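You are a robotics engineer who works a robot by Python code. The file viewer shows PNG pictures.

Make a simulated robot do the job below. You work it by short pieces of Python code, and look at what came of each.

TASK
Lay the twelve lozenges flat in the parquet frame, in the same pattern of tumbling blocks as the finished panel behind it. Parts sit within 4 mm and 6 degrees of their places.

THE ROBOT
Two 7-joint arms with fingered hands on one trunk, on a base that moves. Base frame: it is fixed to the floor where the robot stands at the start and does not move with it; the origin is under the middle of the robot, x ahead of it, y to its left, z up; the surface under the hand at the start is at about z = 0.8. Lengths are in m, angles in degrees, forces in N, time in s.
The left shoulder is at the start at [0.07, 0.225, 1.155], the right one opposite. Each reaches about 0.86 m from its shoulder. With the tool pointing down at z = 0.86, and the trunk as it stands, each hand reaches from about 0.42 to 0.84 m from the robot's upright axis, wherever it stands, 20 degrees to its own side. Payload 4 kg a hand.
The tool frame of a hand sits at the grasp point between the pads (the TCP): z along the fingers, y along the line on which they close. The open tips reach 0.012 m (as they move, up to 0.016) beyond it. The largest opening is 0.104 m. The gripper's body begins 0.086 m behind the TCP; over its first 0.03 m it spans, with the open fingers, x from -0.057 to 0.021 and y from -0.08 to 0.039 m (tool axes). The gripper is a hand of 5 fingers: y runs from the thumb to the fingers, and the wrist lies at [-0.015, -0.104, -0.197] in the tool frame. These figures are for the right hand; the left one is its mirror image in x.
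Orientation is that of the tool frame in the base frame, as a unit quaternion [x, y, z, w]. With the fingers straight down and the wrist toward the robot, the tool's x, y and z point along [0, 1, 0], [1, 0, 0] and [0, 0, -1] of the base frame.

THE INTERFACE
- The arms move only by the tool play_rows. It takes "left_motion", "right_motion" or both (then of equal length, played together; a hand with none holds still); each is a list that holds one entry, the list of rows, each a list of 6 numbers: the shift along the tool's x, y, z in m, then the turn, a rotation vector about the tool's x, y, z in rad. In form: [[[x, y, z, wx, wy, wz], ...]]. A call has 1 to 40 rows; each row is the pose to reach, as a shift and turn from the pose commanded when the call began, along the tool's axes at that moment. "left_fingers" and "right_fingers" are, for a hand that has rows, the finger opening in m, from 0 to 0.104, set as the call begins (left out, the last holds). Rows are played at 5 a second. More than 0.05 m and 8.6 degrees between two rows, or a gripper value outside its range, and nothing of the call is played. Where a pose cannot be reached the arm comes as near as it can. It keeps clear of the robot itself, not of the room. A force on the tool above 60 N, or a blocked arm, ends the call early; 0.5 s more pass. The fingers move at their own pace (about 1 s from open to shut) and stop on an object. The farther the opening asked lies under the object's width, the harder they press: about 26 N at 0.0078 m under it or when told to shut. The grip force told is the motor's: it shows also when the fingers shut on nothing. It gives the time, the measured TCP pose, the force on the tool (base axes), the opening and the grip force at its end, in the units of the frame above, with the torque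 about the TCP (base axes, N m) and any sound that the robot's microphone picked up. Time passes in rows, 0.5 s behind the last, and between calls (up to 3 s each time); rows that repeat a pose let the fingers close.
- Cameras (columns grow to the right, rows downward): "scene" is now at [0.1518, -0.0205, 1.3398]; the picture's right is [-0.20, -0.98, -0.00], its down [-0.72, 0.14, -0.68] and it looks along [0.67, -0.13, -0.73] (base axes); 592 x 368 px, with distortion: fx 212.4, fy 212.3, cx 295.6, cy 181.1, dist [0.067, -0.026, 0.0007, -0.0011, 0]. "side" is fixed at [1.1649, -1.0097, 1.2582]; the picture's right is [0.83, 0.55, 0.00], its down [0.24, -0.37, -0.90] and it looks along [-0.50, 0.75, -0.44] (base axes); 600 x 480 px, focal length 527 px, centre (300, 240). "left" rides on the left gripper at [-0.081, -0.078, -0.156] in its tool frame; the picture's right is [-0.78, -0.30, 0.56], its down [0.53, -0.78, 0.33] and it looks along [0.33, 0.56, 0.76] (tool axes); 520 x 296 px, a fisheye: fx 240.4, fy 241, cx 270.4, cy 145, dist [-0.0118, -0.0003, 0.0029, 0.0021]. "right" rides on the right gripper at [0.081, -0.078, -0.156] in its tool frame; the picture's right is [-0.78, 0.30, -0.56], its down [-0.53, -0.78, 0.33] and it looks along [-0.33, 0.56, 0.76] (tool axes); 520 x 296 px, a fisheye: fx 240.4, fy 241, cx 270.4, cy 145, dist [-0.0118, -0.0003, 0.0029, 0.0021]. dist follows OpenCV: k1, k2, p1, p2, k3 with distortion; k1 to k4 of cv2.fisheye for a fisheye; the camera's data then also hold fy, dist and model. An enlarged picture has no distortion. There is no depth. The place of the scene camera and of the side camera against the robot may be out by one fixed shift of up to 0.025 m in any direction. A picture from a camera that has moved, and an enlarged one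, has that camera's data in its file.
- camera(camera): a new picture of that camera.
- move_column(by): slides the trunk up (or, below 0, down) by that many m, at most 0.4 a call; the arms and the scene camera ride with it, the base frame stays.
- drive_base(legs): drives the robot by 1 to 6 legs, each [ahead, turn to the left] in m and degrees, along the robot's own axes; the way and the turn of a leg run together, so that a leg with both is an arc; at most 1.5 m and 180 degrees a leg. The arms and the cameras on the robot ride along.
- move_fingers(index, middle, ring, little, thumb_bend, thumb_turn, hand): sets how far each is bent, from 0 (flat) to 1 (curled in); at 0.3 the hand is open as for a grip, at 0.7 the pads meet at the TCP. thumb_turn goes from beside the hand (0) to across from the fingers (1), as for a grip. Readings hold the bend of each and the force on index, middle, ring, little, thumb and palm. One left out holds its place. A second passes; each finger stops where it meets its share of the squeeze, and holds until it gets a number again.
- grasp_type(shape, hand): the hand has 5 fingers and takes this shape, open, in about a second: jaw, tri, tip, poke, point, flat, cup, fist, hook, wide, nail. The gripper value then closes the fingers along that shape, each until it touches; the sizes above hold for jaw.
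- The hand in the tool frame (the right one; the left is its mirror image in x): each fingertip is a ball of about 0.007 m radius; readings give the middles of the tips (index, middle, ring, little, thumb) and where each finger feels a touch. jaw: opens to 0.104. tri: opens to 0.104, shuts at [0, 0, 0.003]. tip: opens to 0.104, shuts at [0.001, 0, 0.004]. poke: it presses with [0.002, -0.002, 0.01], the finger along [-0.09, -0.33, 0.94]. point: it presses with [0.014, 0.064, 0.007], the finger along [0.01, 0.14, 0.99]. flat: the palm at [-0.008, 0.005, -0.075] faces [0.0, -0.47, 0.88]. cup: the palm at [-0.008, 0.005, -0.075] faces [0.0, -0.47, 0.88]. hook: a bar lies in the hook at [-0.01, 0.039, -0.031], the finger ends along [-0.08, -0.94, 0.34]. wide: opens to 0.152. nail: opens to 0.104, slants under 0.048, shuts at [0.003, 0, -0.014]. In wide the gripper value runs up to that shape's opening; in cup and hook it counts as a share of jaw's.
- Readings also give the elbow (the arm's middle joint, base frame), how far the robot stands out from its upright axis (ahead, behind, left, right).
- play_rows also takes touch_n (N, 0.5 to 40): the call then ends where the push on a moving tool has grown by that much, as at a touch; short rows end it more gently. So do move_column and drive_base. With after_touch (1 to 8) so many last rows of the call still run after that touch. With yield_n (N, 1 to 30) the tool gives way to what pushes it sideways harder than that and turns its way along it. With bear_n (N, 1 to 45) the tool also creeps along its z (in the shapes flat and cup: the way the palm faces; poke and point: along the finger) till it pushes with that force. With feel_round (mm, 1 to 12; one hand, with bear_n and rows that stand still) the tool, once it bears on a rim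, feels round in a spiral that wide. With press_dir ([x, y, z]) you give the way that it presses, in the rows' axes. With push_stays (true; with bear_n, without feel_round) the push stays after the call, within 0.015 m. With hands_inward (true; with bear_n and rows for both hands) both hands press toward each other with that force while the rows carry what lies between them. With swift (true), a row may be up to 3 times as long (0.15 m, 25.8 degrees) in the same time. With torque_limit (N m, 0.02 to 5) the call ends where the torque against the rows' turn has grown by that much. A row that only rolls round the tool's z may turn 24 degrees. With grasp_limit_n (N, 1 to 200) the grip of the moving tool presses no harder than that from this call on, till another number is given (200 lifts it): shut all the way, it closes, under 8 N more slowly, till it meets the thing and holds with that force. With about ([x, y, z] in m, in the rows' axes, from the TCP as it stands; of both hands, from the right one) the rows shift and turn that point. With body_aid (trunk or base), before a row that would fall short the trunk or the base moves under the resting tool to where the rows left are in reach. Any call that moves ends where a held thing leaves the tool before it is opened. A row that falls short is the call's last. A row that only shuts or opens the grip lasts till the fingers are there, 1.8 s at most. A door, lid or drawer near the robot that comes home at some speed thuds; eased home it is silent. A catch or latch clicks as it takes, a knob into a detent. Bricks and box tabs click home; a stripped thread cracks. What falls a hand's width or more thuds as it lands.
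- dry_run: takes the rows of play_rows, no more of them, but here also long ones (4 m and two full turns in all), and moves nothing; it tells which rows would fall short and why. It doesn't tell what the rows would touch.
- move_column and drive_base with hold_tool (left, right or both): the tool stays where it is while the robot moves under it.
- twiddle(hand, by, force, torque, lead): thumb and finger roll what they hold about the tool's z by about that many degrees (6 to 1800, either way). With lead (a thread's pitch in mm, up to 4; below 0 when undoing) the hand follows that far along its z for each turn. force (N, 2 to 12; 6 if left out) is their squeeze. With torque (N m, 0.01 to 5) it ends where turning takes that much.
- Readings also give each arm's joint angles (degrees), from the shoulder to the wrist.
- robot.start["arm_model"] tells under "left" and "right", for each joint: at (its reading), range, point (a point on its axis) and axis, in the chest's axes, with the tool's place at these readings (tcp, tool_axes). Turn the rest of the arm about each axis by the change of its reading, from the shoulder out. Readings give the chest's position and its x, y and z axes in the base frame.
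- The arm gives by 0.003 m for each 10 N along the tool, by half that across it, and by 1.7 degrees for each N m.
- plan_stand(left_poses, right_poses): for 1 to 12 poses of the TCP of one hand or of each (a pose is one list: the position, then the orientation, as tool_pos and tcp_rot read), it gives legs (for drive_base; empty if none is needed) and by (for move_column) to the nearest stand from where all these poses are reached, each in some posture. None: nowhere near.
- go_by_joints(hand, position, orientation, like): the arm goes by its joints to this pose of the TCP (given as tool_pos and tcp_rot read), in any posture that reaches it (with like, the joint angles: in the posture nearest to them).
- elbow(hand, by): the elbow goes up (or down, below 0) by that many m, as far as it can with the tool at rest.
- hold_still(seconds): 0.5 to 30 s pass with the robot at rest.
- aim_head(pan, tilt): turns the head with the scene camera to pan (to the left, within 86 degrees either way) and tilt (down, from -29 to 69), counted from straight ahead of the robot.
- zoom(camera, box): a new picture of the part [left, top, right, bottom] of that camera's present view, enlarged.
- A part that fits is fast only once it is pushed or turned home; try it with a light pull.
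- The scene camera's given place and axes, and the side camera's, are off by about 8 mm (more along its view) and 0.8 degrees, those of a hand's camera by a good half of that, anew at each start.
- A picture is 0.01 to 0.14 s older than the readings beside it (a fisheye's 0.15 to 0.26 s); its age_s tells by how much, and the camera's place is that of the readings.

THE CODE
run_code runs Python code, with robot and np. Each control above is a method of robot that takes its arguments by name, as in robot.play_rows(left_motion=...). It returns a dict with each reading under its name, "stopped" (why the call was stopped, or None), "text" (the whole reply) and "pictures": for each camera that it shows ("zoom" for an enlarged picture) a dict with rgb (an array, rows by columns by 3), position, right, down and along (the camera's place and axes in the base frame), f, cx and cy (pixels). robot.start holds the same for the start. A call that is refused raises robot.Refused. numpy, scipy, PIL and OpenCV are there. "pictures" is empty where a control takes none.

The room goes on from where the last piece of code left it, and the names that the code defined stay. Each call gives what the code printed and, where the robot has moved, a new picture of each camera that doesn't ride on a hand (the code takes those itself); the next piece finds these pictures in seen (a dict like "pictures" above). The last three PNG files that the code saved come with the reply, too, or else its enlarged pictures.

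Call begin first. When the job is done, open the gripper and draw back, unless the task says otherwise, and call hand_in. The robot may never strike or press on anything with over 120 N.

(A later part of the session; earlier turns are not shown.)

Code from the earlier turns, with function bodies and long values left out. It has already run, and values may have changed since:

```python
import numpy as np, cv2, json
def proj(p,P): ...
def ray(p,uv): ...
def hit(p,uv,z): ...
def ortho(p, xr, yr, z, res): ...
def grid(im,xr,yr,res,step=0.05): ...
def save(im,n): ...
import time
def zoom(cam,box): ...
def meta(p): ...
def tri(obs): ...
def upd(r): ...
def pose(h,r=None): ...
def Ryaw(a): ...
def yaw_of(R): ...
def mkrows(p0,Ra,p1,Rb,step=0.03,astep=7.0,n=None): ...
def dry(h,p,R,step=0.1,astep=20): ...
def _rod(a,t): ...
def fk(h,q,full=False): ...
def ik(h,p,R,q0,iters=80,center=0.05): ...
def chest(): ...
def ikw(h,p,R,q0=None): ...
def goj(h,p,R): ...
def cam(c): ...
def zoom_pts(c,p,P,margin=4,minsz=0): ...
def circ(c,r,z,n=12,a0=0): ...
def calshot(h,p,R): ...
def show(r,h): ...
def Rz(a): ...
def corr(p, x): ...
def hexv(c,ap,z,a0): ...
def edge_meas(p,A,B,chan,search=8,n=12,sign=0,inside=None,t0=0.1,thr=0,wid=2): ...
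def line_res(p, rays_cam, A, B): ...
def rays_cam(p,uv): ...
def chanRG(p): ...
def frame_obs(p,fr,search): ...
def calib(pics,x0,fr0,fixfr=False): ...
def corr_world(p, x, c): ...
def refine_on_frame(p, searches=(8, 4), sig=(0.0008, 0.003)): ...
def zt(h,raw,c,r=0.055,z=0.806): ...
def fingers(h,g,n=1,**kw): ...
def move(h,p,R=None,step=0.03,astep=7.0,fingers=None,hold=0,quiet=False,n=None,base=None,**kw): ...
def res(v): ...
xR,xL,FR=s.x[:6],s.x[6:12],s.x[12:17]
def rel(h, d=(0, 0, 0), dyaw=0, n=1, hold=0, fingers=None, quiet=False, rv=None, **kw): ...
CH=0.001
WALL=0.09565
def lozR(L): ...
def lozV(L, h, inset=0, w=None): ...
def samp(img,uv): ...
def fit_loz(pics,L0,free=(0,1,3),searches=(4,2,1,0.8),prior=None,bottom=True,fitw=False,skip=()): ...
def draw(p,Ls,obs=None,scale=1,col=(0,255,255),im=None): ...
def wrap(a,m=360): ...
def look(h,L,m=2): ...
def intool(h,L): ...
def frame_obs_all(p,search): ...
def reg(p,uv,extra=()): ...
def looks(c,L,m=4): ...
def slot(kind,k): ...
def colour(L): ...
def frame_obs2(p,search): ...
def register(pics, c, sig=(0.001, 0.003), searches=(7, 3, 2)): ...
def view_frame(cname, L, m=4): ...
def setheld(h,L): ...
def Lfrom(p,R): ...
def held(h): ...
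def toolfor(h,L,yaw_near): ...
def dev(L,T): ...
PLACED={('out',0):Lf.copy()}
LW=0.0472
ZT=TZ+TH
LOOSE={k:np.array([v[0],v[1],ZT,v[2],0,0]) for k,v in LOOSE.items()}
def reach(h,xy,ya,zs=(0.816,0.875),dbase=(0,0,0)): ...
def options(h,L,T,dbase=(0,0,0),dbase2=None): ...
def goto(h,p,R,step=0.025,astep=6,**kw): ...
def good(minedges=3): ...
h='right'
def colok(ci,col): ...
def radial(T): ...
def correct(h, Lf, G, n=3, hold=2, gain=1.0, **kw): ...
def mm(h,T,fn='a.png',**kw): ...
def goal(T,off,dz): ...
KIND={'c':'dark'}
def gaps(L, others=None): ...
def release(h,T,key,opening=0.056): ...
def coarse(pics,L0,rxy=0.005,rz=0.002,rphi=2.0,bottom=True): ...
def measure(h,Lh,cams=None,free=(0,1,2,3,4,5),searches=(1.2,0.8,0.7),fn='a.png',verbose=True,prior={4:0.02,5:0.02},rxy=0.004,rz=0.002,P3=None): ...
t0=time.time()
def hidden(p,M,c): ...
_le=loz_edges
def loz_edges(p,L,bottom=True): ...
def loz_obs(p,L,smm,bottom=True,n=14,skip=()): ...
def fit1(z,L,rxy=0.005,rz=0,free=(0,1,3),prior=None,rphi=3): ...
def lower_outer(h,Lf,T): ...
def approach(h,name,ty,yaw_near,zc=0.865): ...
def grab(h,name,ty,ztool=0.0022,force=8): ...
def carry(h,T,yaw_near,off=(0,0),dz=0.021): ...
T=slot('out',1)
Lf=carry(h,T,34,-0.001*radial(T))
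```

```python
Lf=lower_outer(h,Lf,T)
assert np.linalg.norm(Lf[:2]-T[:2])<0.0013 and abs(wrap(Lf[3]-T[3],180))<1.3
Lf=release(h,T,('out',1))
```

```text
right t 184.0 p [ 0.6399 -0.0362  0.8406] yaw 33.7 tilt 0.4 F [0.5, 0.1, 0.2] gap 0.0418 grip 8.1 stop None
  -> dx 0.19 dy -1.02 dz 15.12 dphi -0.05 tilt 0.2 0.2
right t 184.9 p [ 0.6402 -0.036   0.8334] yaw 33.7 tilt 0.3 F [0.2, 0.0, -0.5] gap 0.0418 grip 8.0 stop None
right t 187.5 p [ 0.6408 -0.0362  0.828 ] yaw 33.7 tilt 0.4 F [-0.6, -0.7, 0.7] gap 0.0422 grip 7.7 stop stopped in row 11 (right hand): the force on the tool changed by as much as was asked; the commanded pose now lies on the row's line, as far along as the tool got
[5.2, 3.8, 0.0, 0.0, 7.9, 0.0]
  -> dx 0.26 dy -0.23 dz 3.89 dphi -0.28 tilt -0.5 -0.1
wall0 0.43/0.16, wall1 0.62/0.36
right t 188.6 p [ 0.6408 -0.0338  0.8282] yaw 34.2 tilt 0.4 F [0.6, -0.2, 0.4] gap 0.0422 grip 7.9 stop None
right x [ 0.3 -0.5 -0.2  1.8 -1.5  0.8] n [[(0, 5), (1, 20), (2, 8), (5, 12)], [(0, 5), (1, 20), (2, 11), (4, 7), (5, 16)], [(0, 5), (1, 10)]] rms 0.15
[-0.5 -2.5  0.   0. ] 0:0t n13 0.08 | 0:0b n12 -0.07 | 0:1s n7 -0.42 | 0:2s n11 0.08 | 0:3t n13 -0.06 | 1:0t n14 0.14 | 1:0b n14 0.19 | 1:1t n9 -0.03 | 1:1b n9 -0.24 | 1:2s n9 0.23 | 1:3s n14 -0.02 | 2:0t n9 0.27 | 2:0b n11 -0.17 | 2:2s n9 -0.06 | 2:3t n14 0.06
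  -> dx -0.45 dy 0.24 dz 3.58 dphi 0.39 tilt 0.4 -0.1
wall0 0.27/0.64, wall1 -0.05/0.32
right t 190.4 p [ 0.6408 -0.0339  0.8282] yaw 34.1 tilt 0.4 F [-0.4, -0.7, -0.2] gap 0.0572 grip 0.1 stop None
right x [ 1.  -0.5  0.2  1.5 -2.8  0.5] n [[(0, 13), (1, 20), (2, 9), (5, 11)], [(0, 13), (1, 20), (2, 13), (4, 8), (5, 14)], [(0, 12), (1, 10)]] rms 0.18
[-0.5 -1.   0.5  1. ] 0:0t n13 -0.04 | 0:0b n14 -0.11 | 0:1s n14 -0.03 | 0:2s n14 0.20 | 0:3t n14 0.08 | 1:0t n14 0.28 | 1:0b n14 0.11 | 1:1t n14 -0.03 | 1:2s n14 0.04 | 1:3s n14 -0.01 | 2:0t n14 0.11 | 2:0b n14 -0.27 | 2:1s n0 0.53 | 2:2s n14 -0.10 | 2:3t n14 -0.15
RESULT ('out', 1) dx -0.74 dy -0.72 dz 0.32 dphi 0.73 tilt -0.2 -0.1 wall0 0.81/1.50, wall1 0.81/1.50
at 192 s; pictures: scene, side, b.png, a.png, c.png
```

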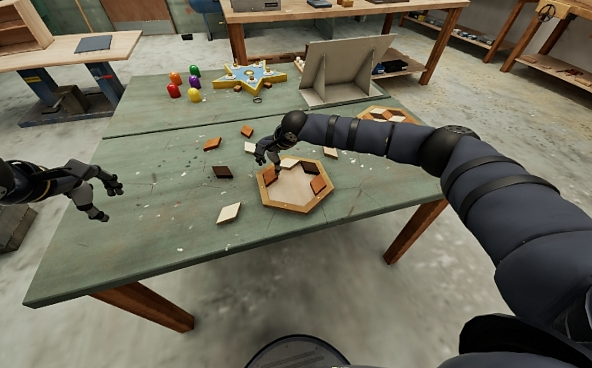

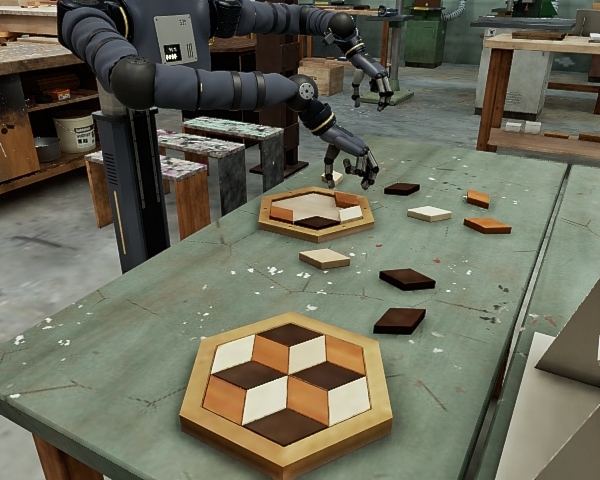

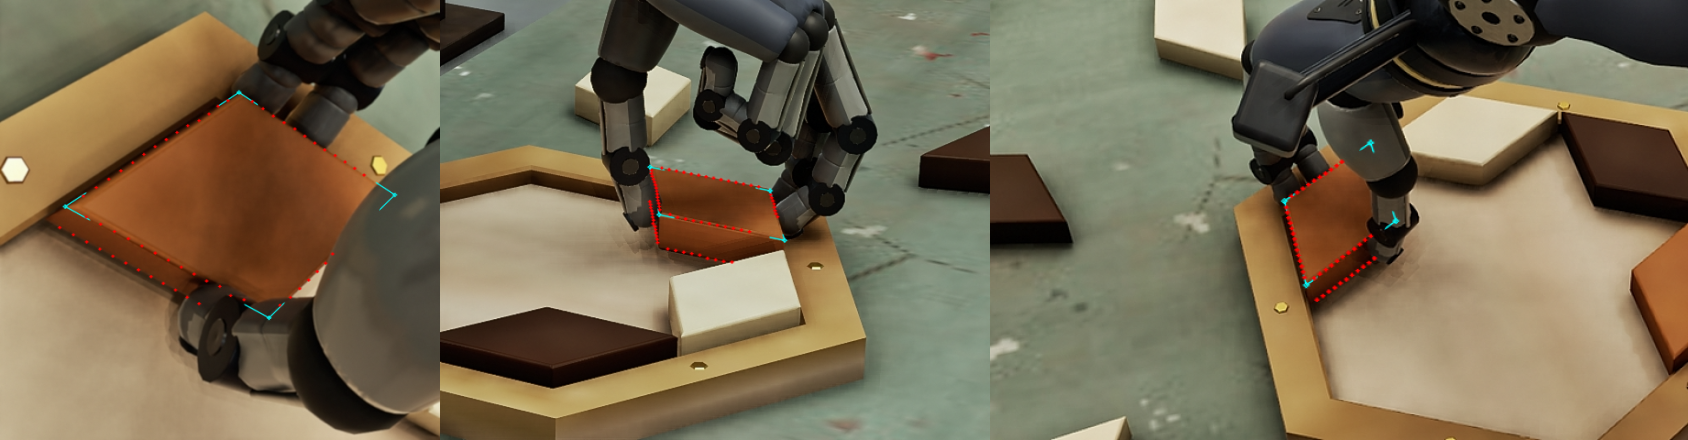

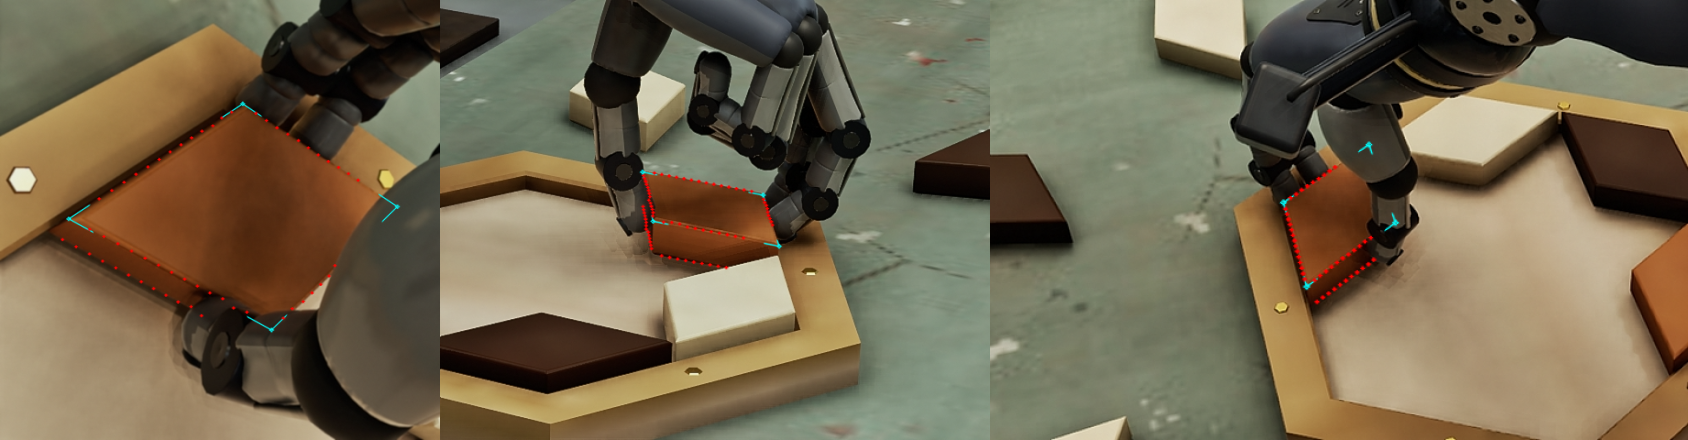

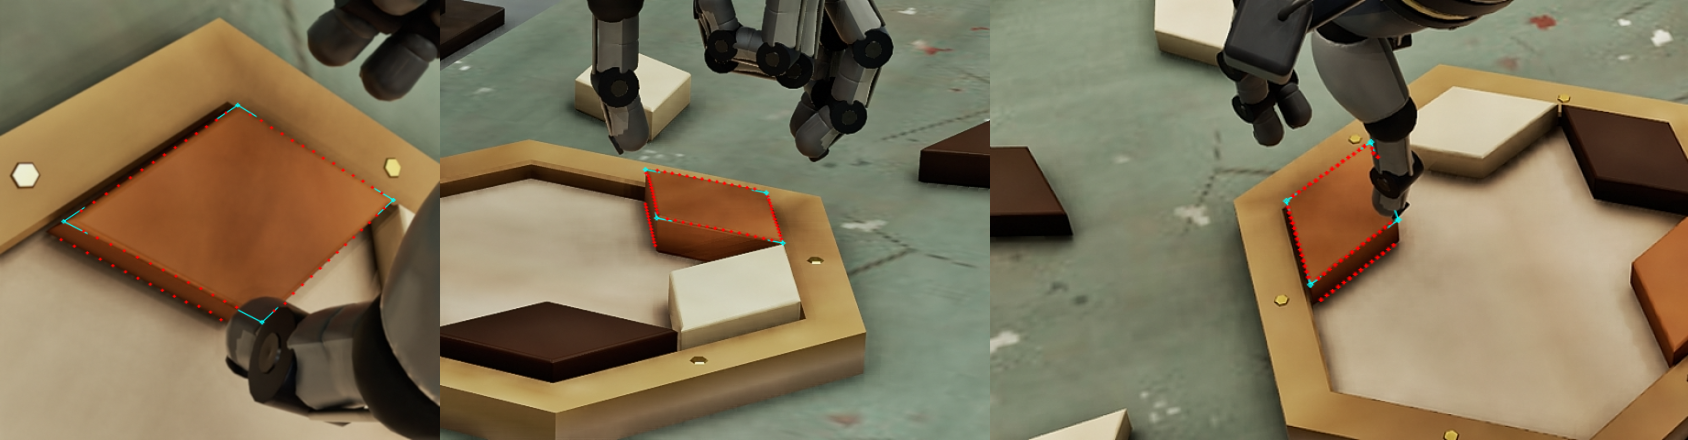

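```python
rel(h,[0,0,0.04],n=2,quiet=True)
goto('right',[0.58,-0.45,0.95],Ryaw(10))
h='left';KIND['c']='dark'
approach(h,'darkL',120,-10);assert good()
grab(h,'darkL',120)
T=slot('out',2)
Lf=carry(h,T,-26,-0.001*radial(T))
```

```text
right t 196.1 p [ 0.5805 -0.4516  0.9515] yaw 10.2 tilt 0.4 F [0.0, -0.4, 0.4] gap 0.0569 grip 0.1 stop None
left t 199.9 p [0.7062 0.126  0.8629] yaw -10.0 tilt 0.5 F [-0.4, -1.0, -0.7] gap 0.066 grip 0.0 stop None
[ 0.7026  0.1259  0.8143 49.314 ] 0:0s n14 0.04 | 0:1t n14 0.07 | 0:1b n14 0.08 | 0:2l n14 0.15 | 0:3s n14 0.06 (array([-0.0009, -0.0032,  0.0486]), np.float64(59.29120438229921))
left t 201.0 p [0.7029 0.1256 0.8319] yaw -10.5 tilt 0.3 F [-0.2, 0.3, -0.3] gap 0.066 grip 0.0 stop None
[ 0.703   0.127   0.8147 49.3576] 0:0s n14 -0.00 | 0:1t n8 -0.03 | 0:1b n8 -0.03 | 0:2l n6 -0.00 | 0:3s n13 -0.02 [ 0.0015 -0.0002  0.0172] 59.81962135500078
left t 202.3 p [0.7021 0.1276 0.8166] yaw -11.0 tilt 0.2 F [-0.2, 0.7, -0.4] gap 0.0589 grip 0.1 stop None
[ 0.7039  0.1265  0.8147 49.0807] 0:0s n12 -0.02 | 0:1t n6 -0.14 | 0:1b n6 -0.05 | 0:2l n2 -0.03 | 0:3s n14 -0.01 [-0.0007  0.002   0.0019] 60.11475439503528
left t 203.7 p [0.7023 0.1277 0.8169] yaw -11.0 tilt 0.2 F [0.0, -0.4, -0.4] gap 0.042 grip 7.9 stop None
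[3.7, 3.5, 0.0, 0.0, 7.4, 0.1] [[-0.0087, 0.0225, 0.0047], [0.0084, 0.0238, 0.0045], None, None, [-0.0003, -0.0243, 0.0023]]
left t 205.0 p [0.7031 0.1284 0.8374] yaw -11.0 tilt 0.1 F [0.6, -0.4, -0.4] gap 0.0422 grip 7.8 stop None
[3.9, 3.6, 0.0, 0.1, 7.5, 0.1] [[-0.0094, 0.023, 0.0034], [0.0084, 0.0227, 0.0039], None, None, [-0.0003, -0.0242, 0.0039]]
[ 0.7027  0.1263  0.8352 49.5472] 0:0s n10 0.00 | 0:1t n7 0.12 | 0:1b n4 0.20 | 0:2l n2 -0.02 | 0:3s n11 0.03 (array([-0.0022,  0.    ,  0.0022]), np.float64(60.581403192117335))
left t 209.8 p [ 0.5594 -0.0394  0.8468] yaw -26.7 tilt 0.3 F [0.2, -0.4, -0.6] gap 0.0425 grip 7.8 stop None
left x [-1.6 -0.5 -1.3  0.9  2.8 -1.3] n [[(0, 10), (2, 20), (3, 20), (4, 20), (5, 17)], [(0, 11), (2, 20), (3, 20), (4, 20), (5, 18)], [(2, 9)]] rms 0.22
[ 0.5  1.5  0.5 -1. ] 0:0s n10 -0.01 | 0:1t n12 -0.15 | 0:1b n11 -0.10 | 0:2l n12 0.12 | 0:3s n10 0.05 | 1:0s n3 -0.02 | 1:1s n14 0.02 | 1:2t n13 0.25 | 1:2b n14 -0.33 | 2:1t n10 0.40 | 2:1b n11 0.22 | 2:2s n14 -0.05 | 2:3s n4 -0.39
dx 1.85 dy 1.50 dz 20.67 dphi -0.62 tilt 0.1 0.8
at 210 s; pictures: scene, side, p.png, a.png
```

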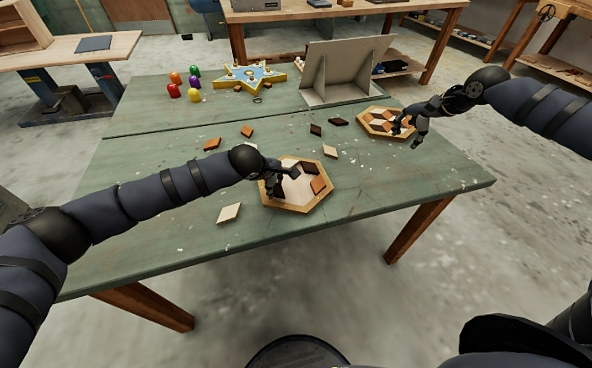

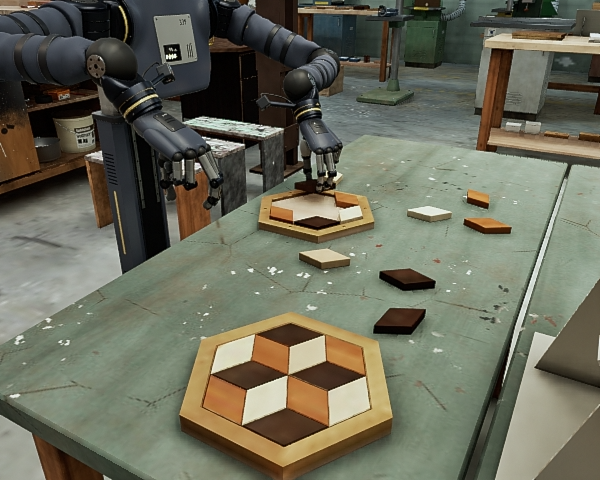

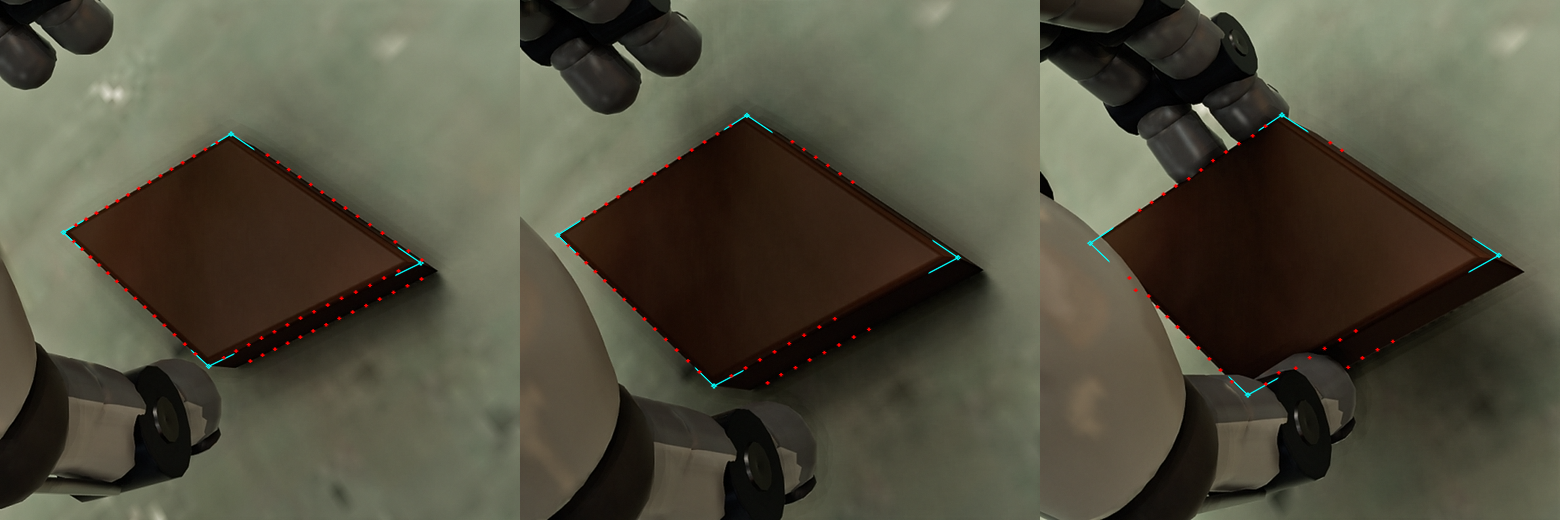

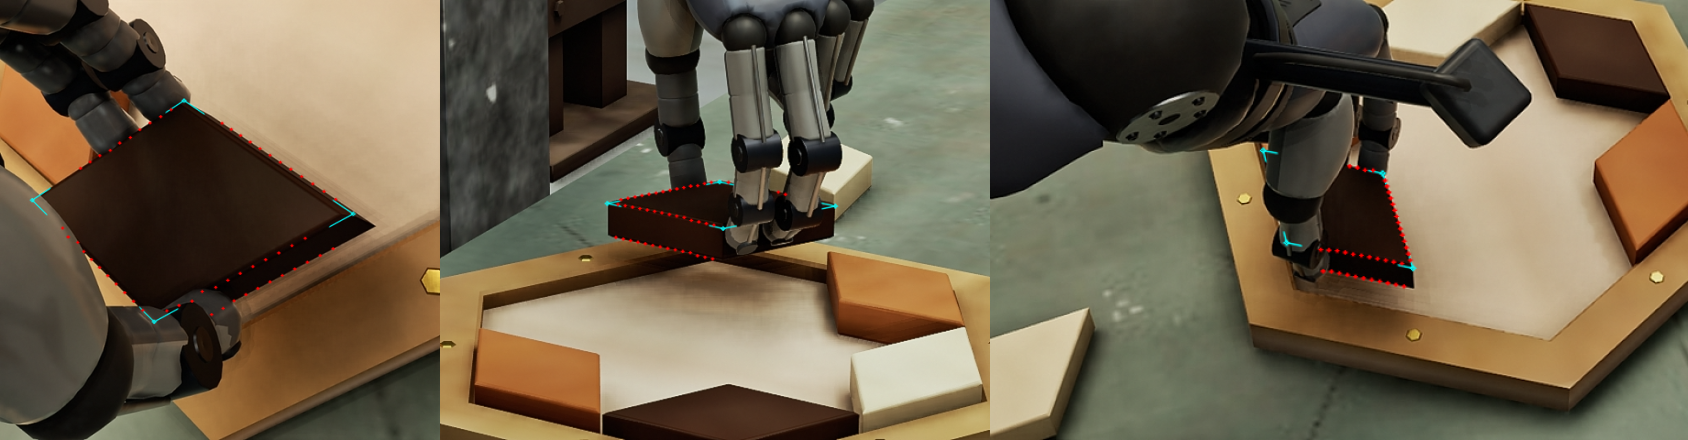

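```python
def colok(ci,col):
    sat=(col[0]-col[2])/col.sum();s_=(ci[:,0]-ci[:,2])/(ci.sum(1)+1e-6);br=ci.sum(1)/col.sum()
    if KIND['c']=='cream':
        return (br>0.74)&(br<1.25)&(s_>0.4*sat)&(s_<sat+0.035)
    return (br>0.45)&(br<1.65)&(s_>0.5*sat)&(ci[:,0]>ci[:,1]*(1+0.4*(col[0]/col[1]-1)))
Lf=lower_outer(h,Lf,T)
assert np.linalg.norm(Lf[:2]-T[:2])<0.0013 and abs(wrap(Lf[3]-T[3],180))<1.3
Lf=release(h,T,('out',2))
```

```text
left t 211.0 p [ 0.5574 -0.0417  0.8425] yaw -26.0 tilt 0.8 F [0.5, 0.3, -0.3] gap 0.0434 grip 7.9 stop None
  -> dx 0.06 dy -1.28 dz 16.83 dphi 1.08 tilt 0.7 -0.0
left t 211.9 p [ 0.559  -0.0403  0.8353] yaw -27.3 tilt 0.9 F [-0.1, -0.7, -0.1] gap 0.0414 grip 8.0 stop None
left t 214.1 p [ 0.5599 -0.041   0.8289] yaw -27.3 tilt 0.9 F [-0.4, 0.8, -0.3] gap 0.0422 grip 7.5 stop stopped in row 9 (left hand): the force on the tool changed by as much as was asked; the commanded pose now lies on the row's line, as far along as the tool got
[3.5, 3.5, 0.1, 0.0, 7.6, 0.1]
  -> dx 2.60 dy -0.02 dz 3.37 dphi -0.84 tilt 2.0 0.3
wall1 1.11/0.32, wall2 2.86/2.06
left t 215.2 p [ 0.556  -0.0394  0.8289] yaw -26.4 tilt 0.8 F [1.6, 0.1, 0.9] gap 0.0422 grip 8.3 stop None
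left x [-0.7  0.4  0.7  1.1  0.4 -0.9] n [[(0, 7), (2, 20), (3, 20), (4, 20), (5, 18)], [(0, 7), (2, 20), (3, 20), (4, 20), (5, 19)], [(2, 10)]] rms 0.22
[ 0.5 -1.5  0.   1. ] 0:0s n10 0.09 | 0:1t n14 0.15 | 0:2s n14 0.01 | 0:3s n11 0.22 | 1:0s n2 -0.25 | 1:1s n14 0.02 | 1:2t n13 0.23 | 1:2b n14 -0.02 | 2:1t n11 0.10 | 2:2s n14 0.09 | 2:3s n4 -0.29
  -> dx -0.07 dy 0.16 dz 3.20 dphi 0.31 tilt 2.0 0.4
wall1 -0.07/0.22, wall2 0.11/0.40
left t 217.0 p [ 0.5556 -0.0393  0.8288] yaw -26.2 tilt 0.8 F [-0.3, -0.2, 0.4] gap 0.0562 grip 0.0 stop None
left x [ 0.7  1.3 -4.1  1.5  1.   1.2] n [[(0, 10), (2, 20), (3, 20), (4, 20), (5, 17)], [(0, 10), (2, 19), (3, 19), (4, 20), (5, 18)], [(2, 9)]] rms 0.23
[-0.5  0.   0.   0. ] 0:0s n14 0.05 | 0:1t n14 -0.06 | 0:2l n14 0.06 | 0:3s n14 0.25 | 1:0s n14 -0.06 | 1:1s n14 0.00 | 1:2t n14 0.27 | 1:2b n14 -0.34 | 1:3t n14 0.09 | 1:3b n14 -0.33 | 2:1t n9 0.28 | 2:2s n14 0.01 | 2:3s n9 -0.08
RESULT ('out', 2) dx -0.39 dy 0.05 dz -0.07 dphi 0.22 tilt 0.1 0.1 wall1 0.08/0.29, wall2 -0.12/0.10
at 218 s; pictures: scene, side, b.png, a.png, c.png
```

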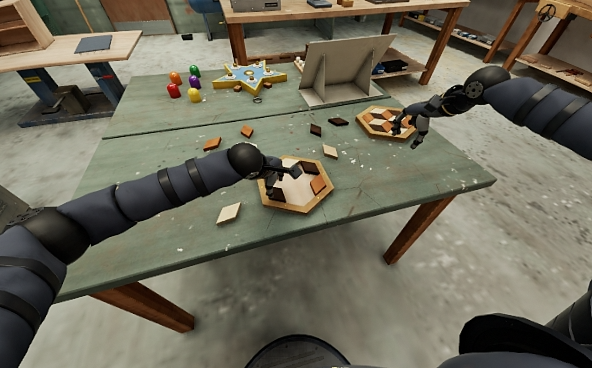

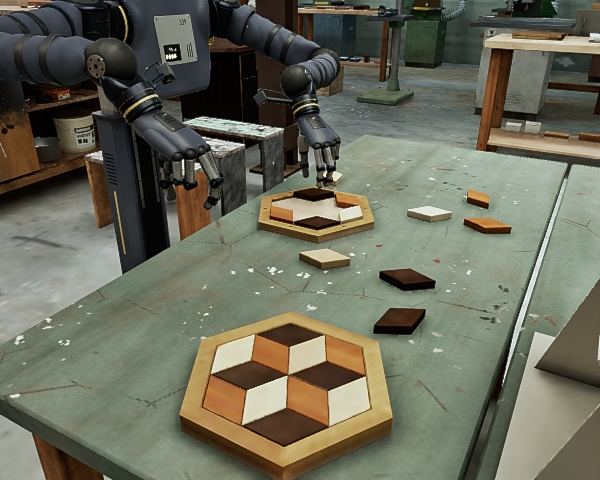

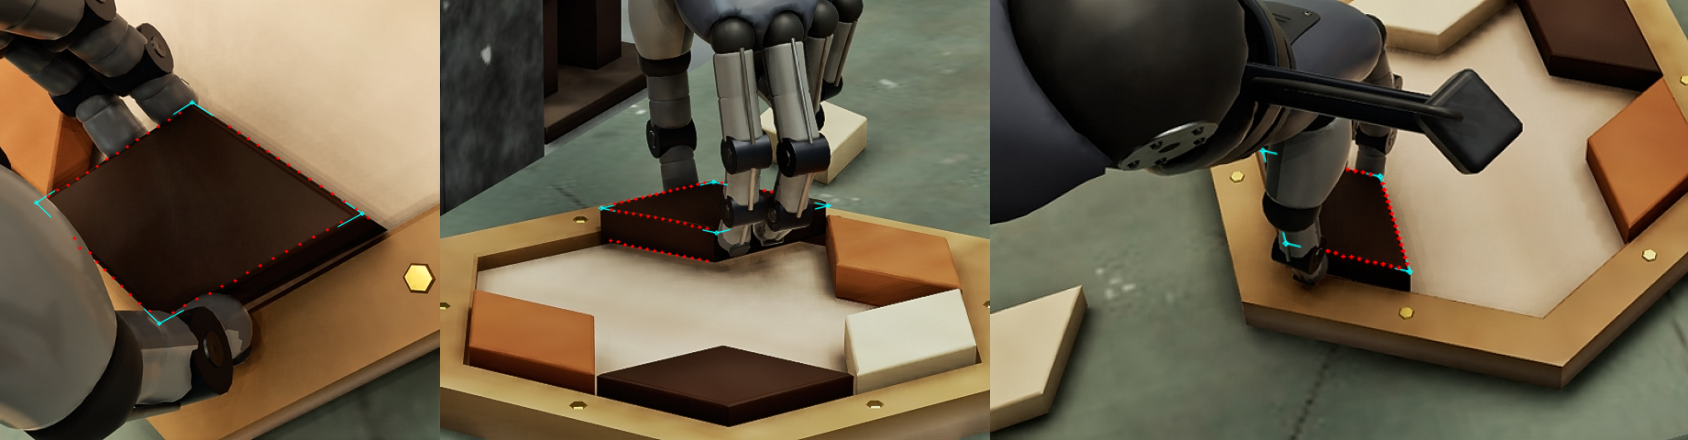

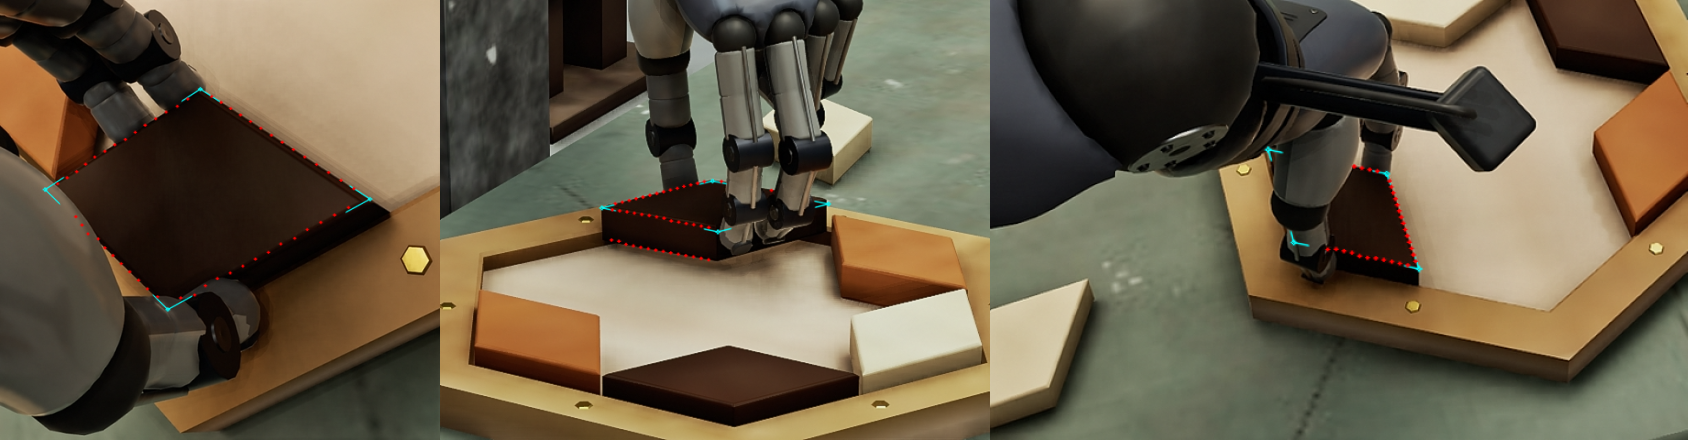

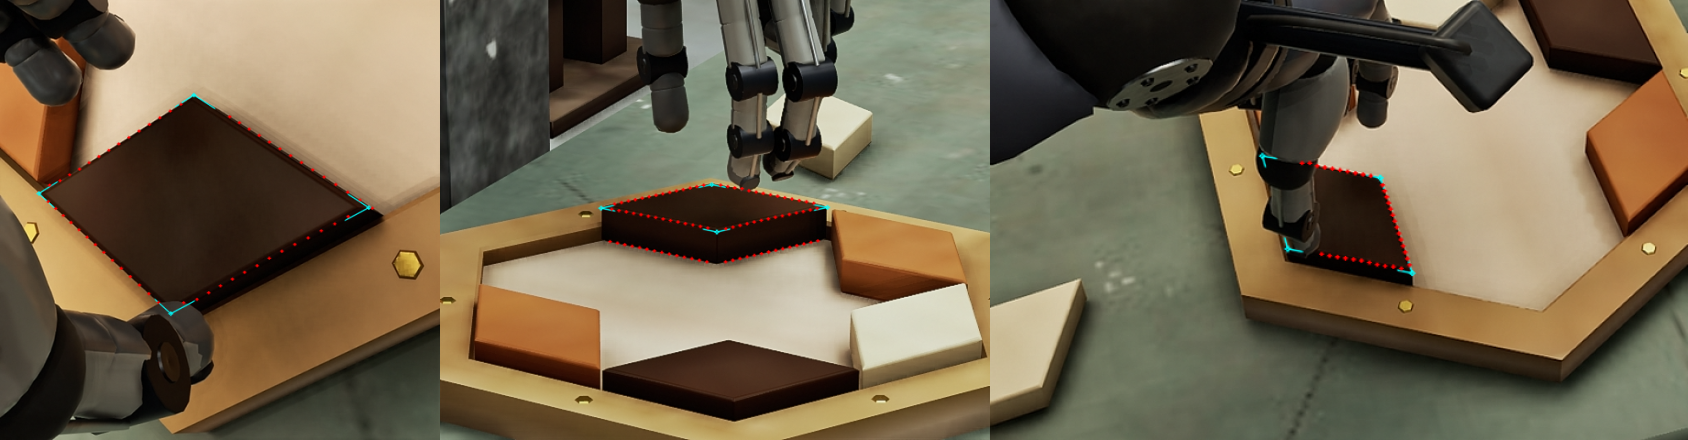

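```python
KIND['c']='cream'
approach(h,'creamL1',60,11);assert good()
grab(h,'creamL1',60)
T=slot('out',3)
Lf=carry(h,T,-26,-0.001*radial(T))
correct(h,Lf,goal(T,-0.001*radial(T),0.017));Lf=mm(h,T,'b.png')
```

```text
left t 221.6 p [0.5213 0.1033 0.8633] yaw 10.7 tilt 0.3 F [0.0, 0.6, 0.1] gap 0.0668 grip 0.0 stop None
[  0.5202   0.1054   0.8143 130.577 ] 0:0t n9 -0.20 | 0:0b n10 0.02 | 0:1t n14 -0.26 | 0:1b n14 0.14 | 0:2s n14 -0.00 | 0:3s n13 -0.01 (array([ 0.002 , -0.0007,  0.049 ]), np.float64(-60.13458580811604))
left t 222.9 p [0.519  0.1049 0.8315] yaw 10.7 tilt 0.2 F [-0.2, -0.5, -0.1] gap 0.0668 grip 0.1 stop None
[  0.5205   0.1055   0.8147 130.4935] 0:0t n13 0.23 | 0:0b n13 -0.13 | 0:1t n14 -0.33 | 0:1b n14 0.06 | 0:2s n14 -0.00 | 0:3s n12 -0.03 [0.0003 0.0016 0.0168] -60.21809599641739
left t 224.1 p [0.521  0.1044 0.8163] yaw 10.7 tilt 0.2 F [-1.0, -0.2, 0.2] gap 0.0598 grip 0.1 stop None
[  0.5209   0.1046   0.8156 130.6287] 0:0t n10 -0.13 | 0:0b n11 0.04 | 0:1t n14 -0.26 | 0:1b n14 0.09 | 0:2s n14 -0.02 | 0:3s n8 -0.03 [ 0.0002 -0.0001  0.0007] -60.08291136190752
left t 225.5 p [0.5211 0.1045 0.8166] yaw 10.7 tilt 0.2 F [1.1, -1.0, 0.5] gap 0.0424 grip 8.1 stop None
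[3.3, 3.8, 0.0, 0.0, 7.3, 0.0] [[-0.0079, 0.0232, 0.0038], [0.0091, 0.0231, 0.0052], None, None, [0.0006, -0.0243, 0.0039]]
left t 226.8 p [0.5219 0.1052 0.8364] yaw 10.7 tilt 0.2 F [-0.7, 0.1, -0.5] gap 0.0421 grip 7.2 stop None
[3.5, 4.0, 0.0, 0.0, 7.6, 0.0] [[-0.0079, 0.0233, 0.0039], [0.0084, 0.0223, 0.0034], None, None, [-0.0003, -0.0245, 0.0032]]
[  0.5227   0.1063   0.834  131.4433] 0:0t n7 -0.06 | 0:0b n6 0.14 | 0:1t n14 -0.23 | 0:1b n14 0.16 | 0:2s n14 -0.01 | 0:3s n8 -0.04 (array([0.0009, 0.001 , 0.0024]), np.float64(-59.268367853375025))
left t 231.8 p [ 0.5205 -0.1143  0.8468] yaw -26.8 tilt 0.3 F [0.4, -0.6, -1.2] gap 0.0421 grip 8.1 stop None
left x [-1.8 -0.8 -0.2  1.8  2.2  0.6] n [[(1, 11), (2, 20), (3, 20), (4, 20), (5, 13)], [(1, 11), (2, 20), (3, 20), (4, 20), (5, 13)], [(2, 5)]] rms 0.24
[-0.5  0.5  0.   0. ] 0:0t n4 0.17 | 0:0b n6 -0.24 | 0:1t n13 -0.13 | 0:1b n14 -0.40 | 0:2s n14 0.09 | 0:3s n8 0.16 | 1:0s n10 0.04 | 1:1s n14 0.10 | 1:2t n7 0.07 | 1:2b n7 0.02 | 1:3s n5 0.27 | 2:0t n8 0.08 | 2:0b n8 0.20 | 2:1t n14 0.20 | 2:1b n12 0.09 | 2:2s n6 -0.47 | 2:3s n9 -0.07
dx 0.91 dy 1.54 dz 20.33 dphi -0.15 tilt -0.1 1.8
left t 232.9 p [ 0.5214 -0.1159  0.844 ] yaw -26.8 tilt 0.7 F [0.4, 0.0, 0.0] gap 0.0421 grip 8.0 stop None
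left x [-1.5 -0.4 -0.8  2.4  2.5  0.1] n [[(1, 12), (2, 20), (3, 20), (4, 20), (5, 13)], [(1, 12), (2, 20), (3, 20), (4, 20), (5, 13)], [(2, 4)]] rms 0.23
[-0.5  0.   0.   0. ] 0:0t n6 0.08 | 0:0b n5 -0.09 | 0:1t n14 0.01 | 0:1b n14 -0.20 | 0:2s n14 0.18 | 0:3s n8 -0.01 | 1:0s n11 0.01 | 1:1s n14 0.17 | 1:2t n6 0.09 | 1:2b n7 -0.10 | 1:3s n4 0.35 | 2:0t n9 0.01 | 2:0b n8 0.14 | 2:1t n14 0.01 | 2:1b n13 0.00 | 2:2s n8 -0.28 | 2:3s n10 -0.04
  -> dx 1.25 dy -0.03 dz 17.48 dphi 0.12 tilt 0.0 0.7
at 233 s; pictures: scene, side, p.png, a.png, b.png
```

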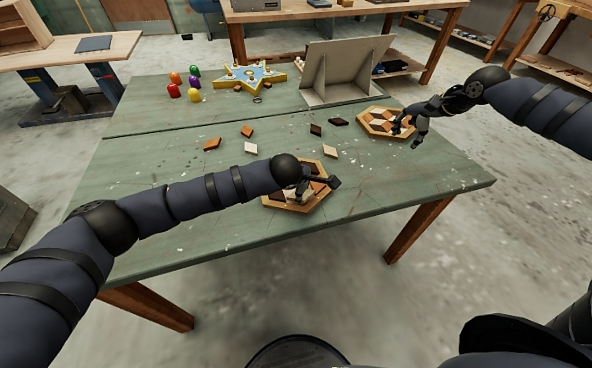

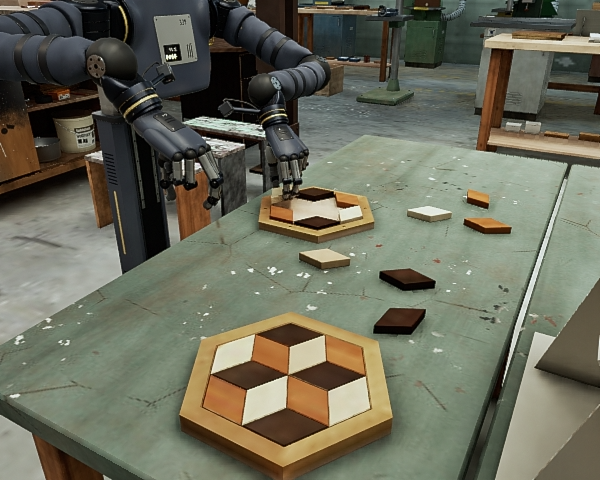

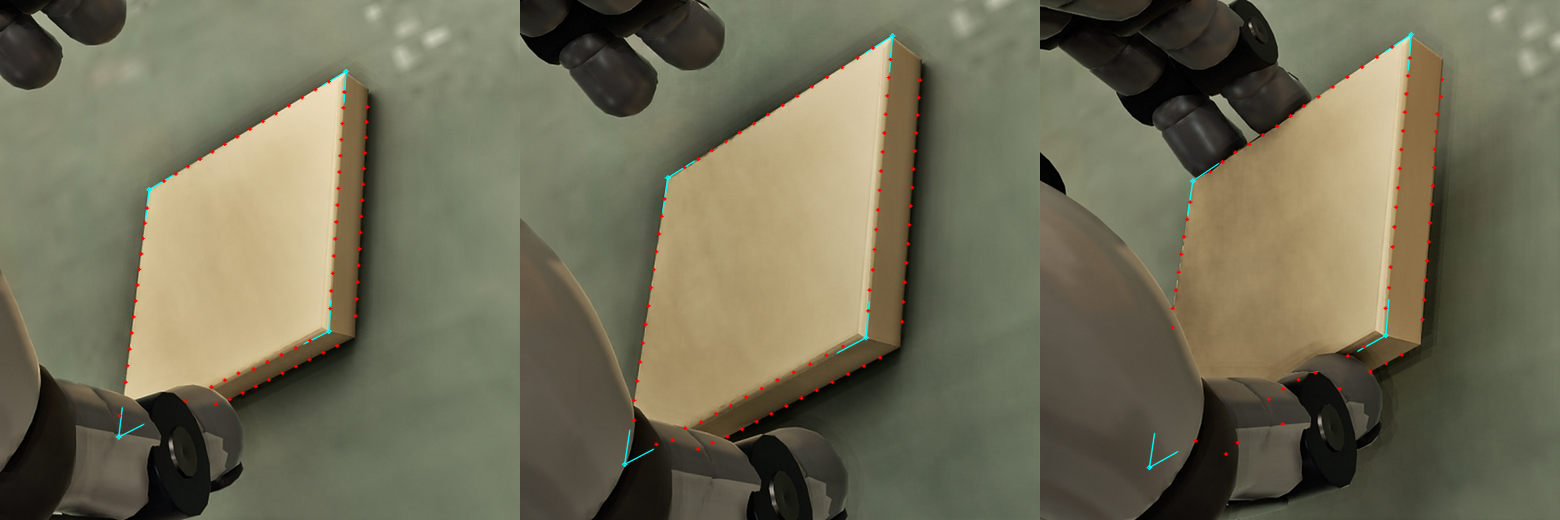

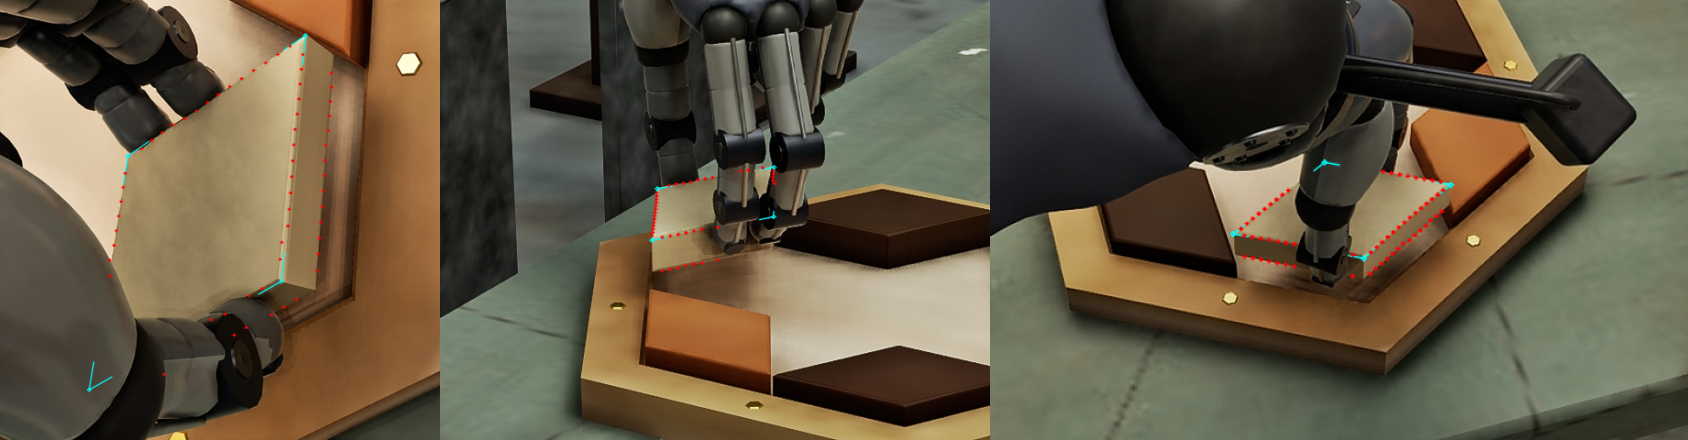

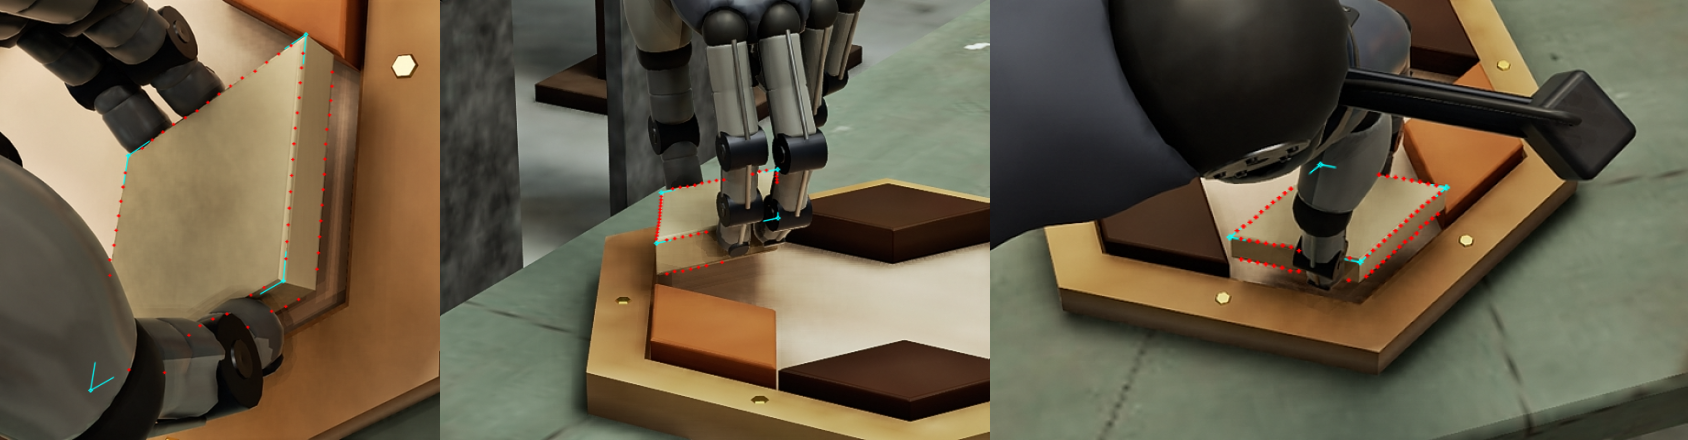

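```python
r=rel(h,[0,0,-0.018],n=18,touch_n=2.0);print(r[h+'_finger forces'])
Lf=mm(h,T,'b.png',verbose=False);print(gaps(Lf))
assert Lf[2]-T[2]<0.0058
correct(h,Lf,goal(T,0.0005*radial(T),Lf[2]-T[2]),level=False);Lf=mm(h,T);print(gaps(Lf))
assert np.linalg.norm(Lf[:2]-T[:2])<0.0013 and abs(wrap(Lf[3]-T[3],180))<1.3
Lf=release(h,T,('out',3))
```

```text
left t 237.0 p [ 0.52   -0.1163  0.8292] yaw -26.8 tilt 0.7 F [-0.9, -0.3, 0.6] gap 0.043 grip 7.6 stop stopped in row 18 (left hand): the force on the tool changed by as much as was asked; the commanded pose now lies on the row's line, as far along as the tool got
[3.1, 4.2, 0.0, 0.1, 8.0, 0.0]
  -> dx 0.67 dy 0.01 dz 3.08 dphi -0.47 tilt -0.0 0.1
wall2 1.25/0.80, wall3 0.99/0.54
left t 238.0 p [ 0.5207 -0.1164  0.8286] yaw -26.2 tilt 1.2 F [0.4, 0.7, 1.1] gap 0.043 grip 8.1 stop None
left x [-0.1  0.1  0.  -0.1 -0.2  0.2] n [[(1, 10), (2, 20), (3, 20), (4, 20), (5, 14)], [(1, 10), (2, 20), (3, 20), (4, 20), (5, 14)], [(2, 4), (3, 11)]] rms 0.22
[-1.5  0.5  1.   1. ] 0:0t n7 -0.21 | 0:1t n14 0.14 | 0:2s n14 0.00 | 0:3s n7 -0.02 | 1:0s n8 -0.00 | 1:1s n14 0.00 | 1:2t n7 -0.15 | 1:3s n6 0.39 | 2:0t n5 0.26 | 2:2s n1 -0.49 | 2:3s n1 0.51
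  -> dx -0.09 dy 0.30 dz 3.44 dphi 0.35 tilt -0.3 -0.6
wall2 -0.15/0.18, wall3 0.32/0.66
left t 239.9 p [ 0.5199 -0.1167  0.8302] yaw -26.2 tilt 1.1 F [0.3, 0.2, 2.9] gap 0.0592 grip 0.1 stop None
left x [-0.4  0.3 -0.4  1.3  0.9  1.3] n [[(1, 9), (2, 20), (3, 20), (4, 20), (5, 13)], [(1, 9), (2, 20), (3, 20), (4, 20), (5, 13)], [(2, 6), (3, 11)]] rms 0.24
[0.5 0.5 0.  0. ] 0:0t n5 -0.35 | 0:1t n14 -0.24 | 0:2s n14 -0.03 | 0:3s n11 0.03 | 1:0s n11 -0.11 | 1:1s n14 0.05 | 1:2t n13 -0.05 | 1:3s n13 -0.11 | 2:0t n10 0.04 | 2:1t n14 -0.15 | 2:2s n6 -0.48 | 2:3s n11 0.17
RESULT ('out', 3) dx 0.79 dy 0.61 dz -0.32 dphi 0.32 tilt -0.0 1.0 wall2 0.53/0.83, wall3 1.24/1.54
at 241 s; pictures: scene, side, b.png, a.png, c.png
```

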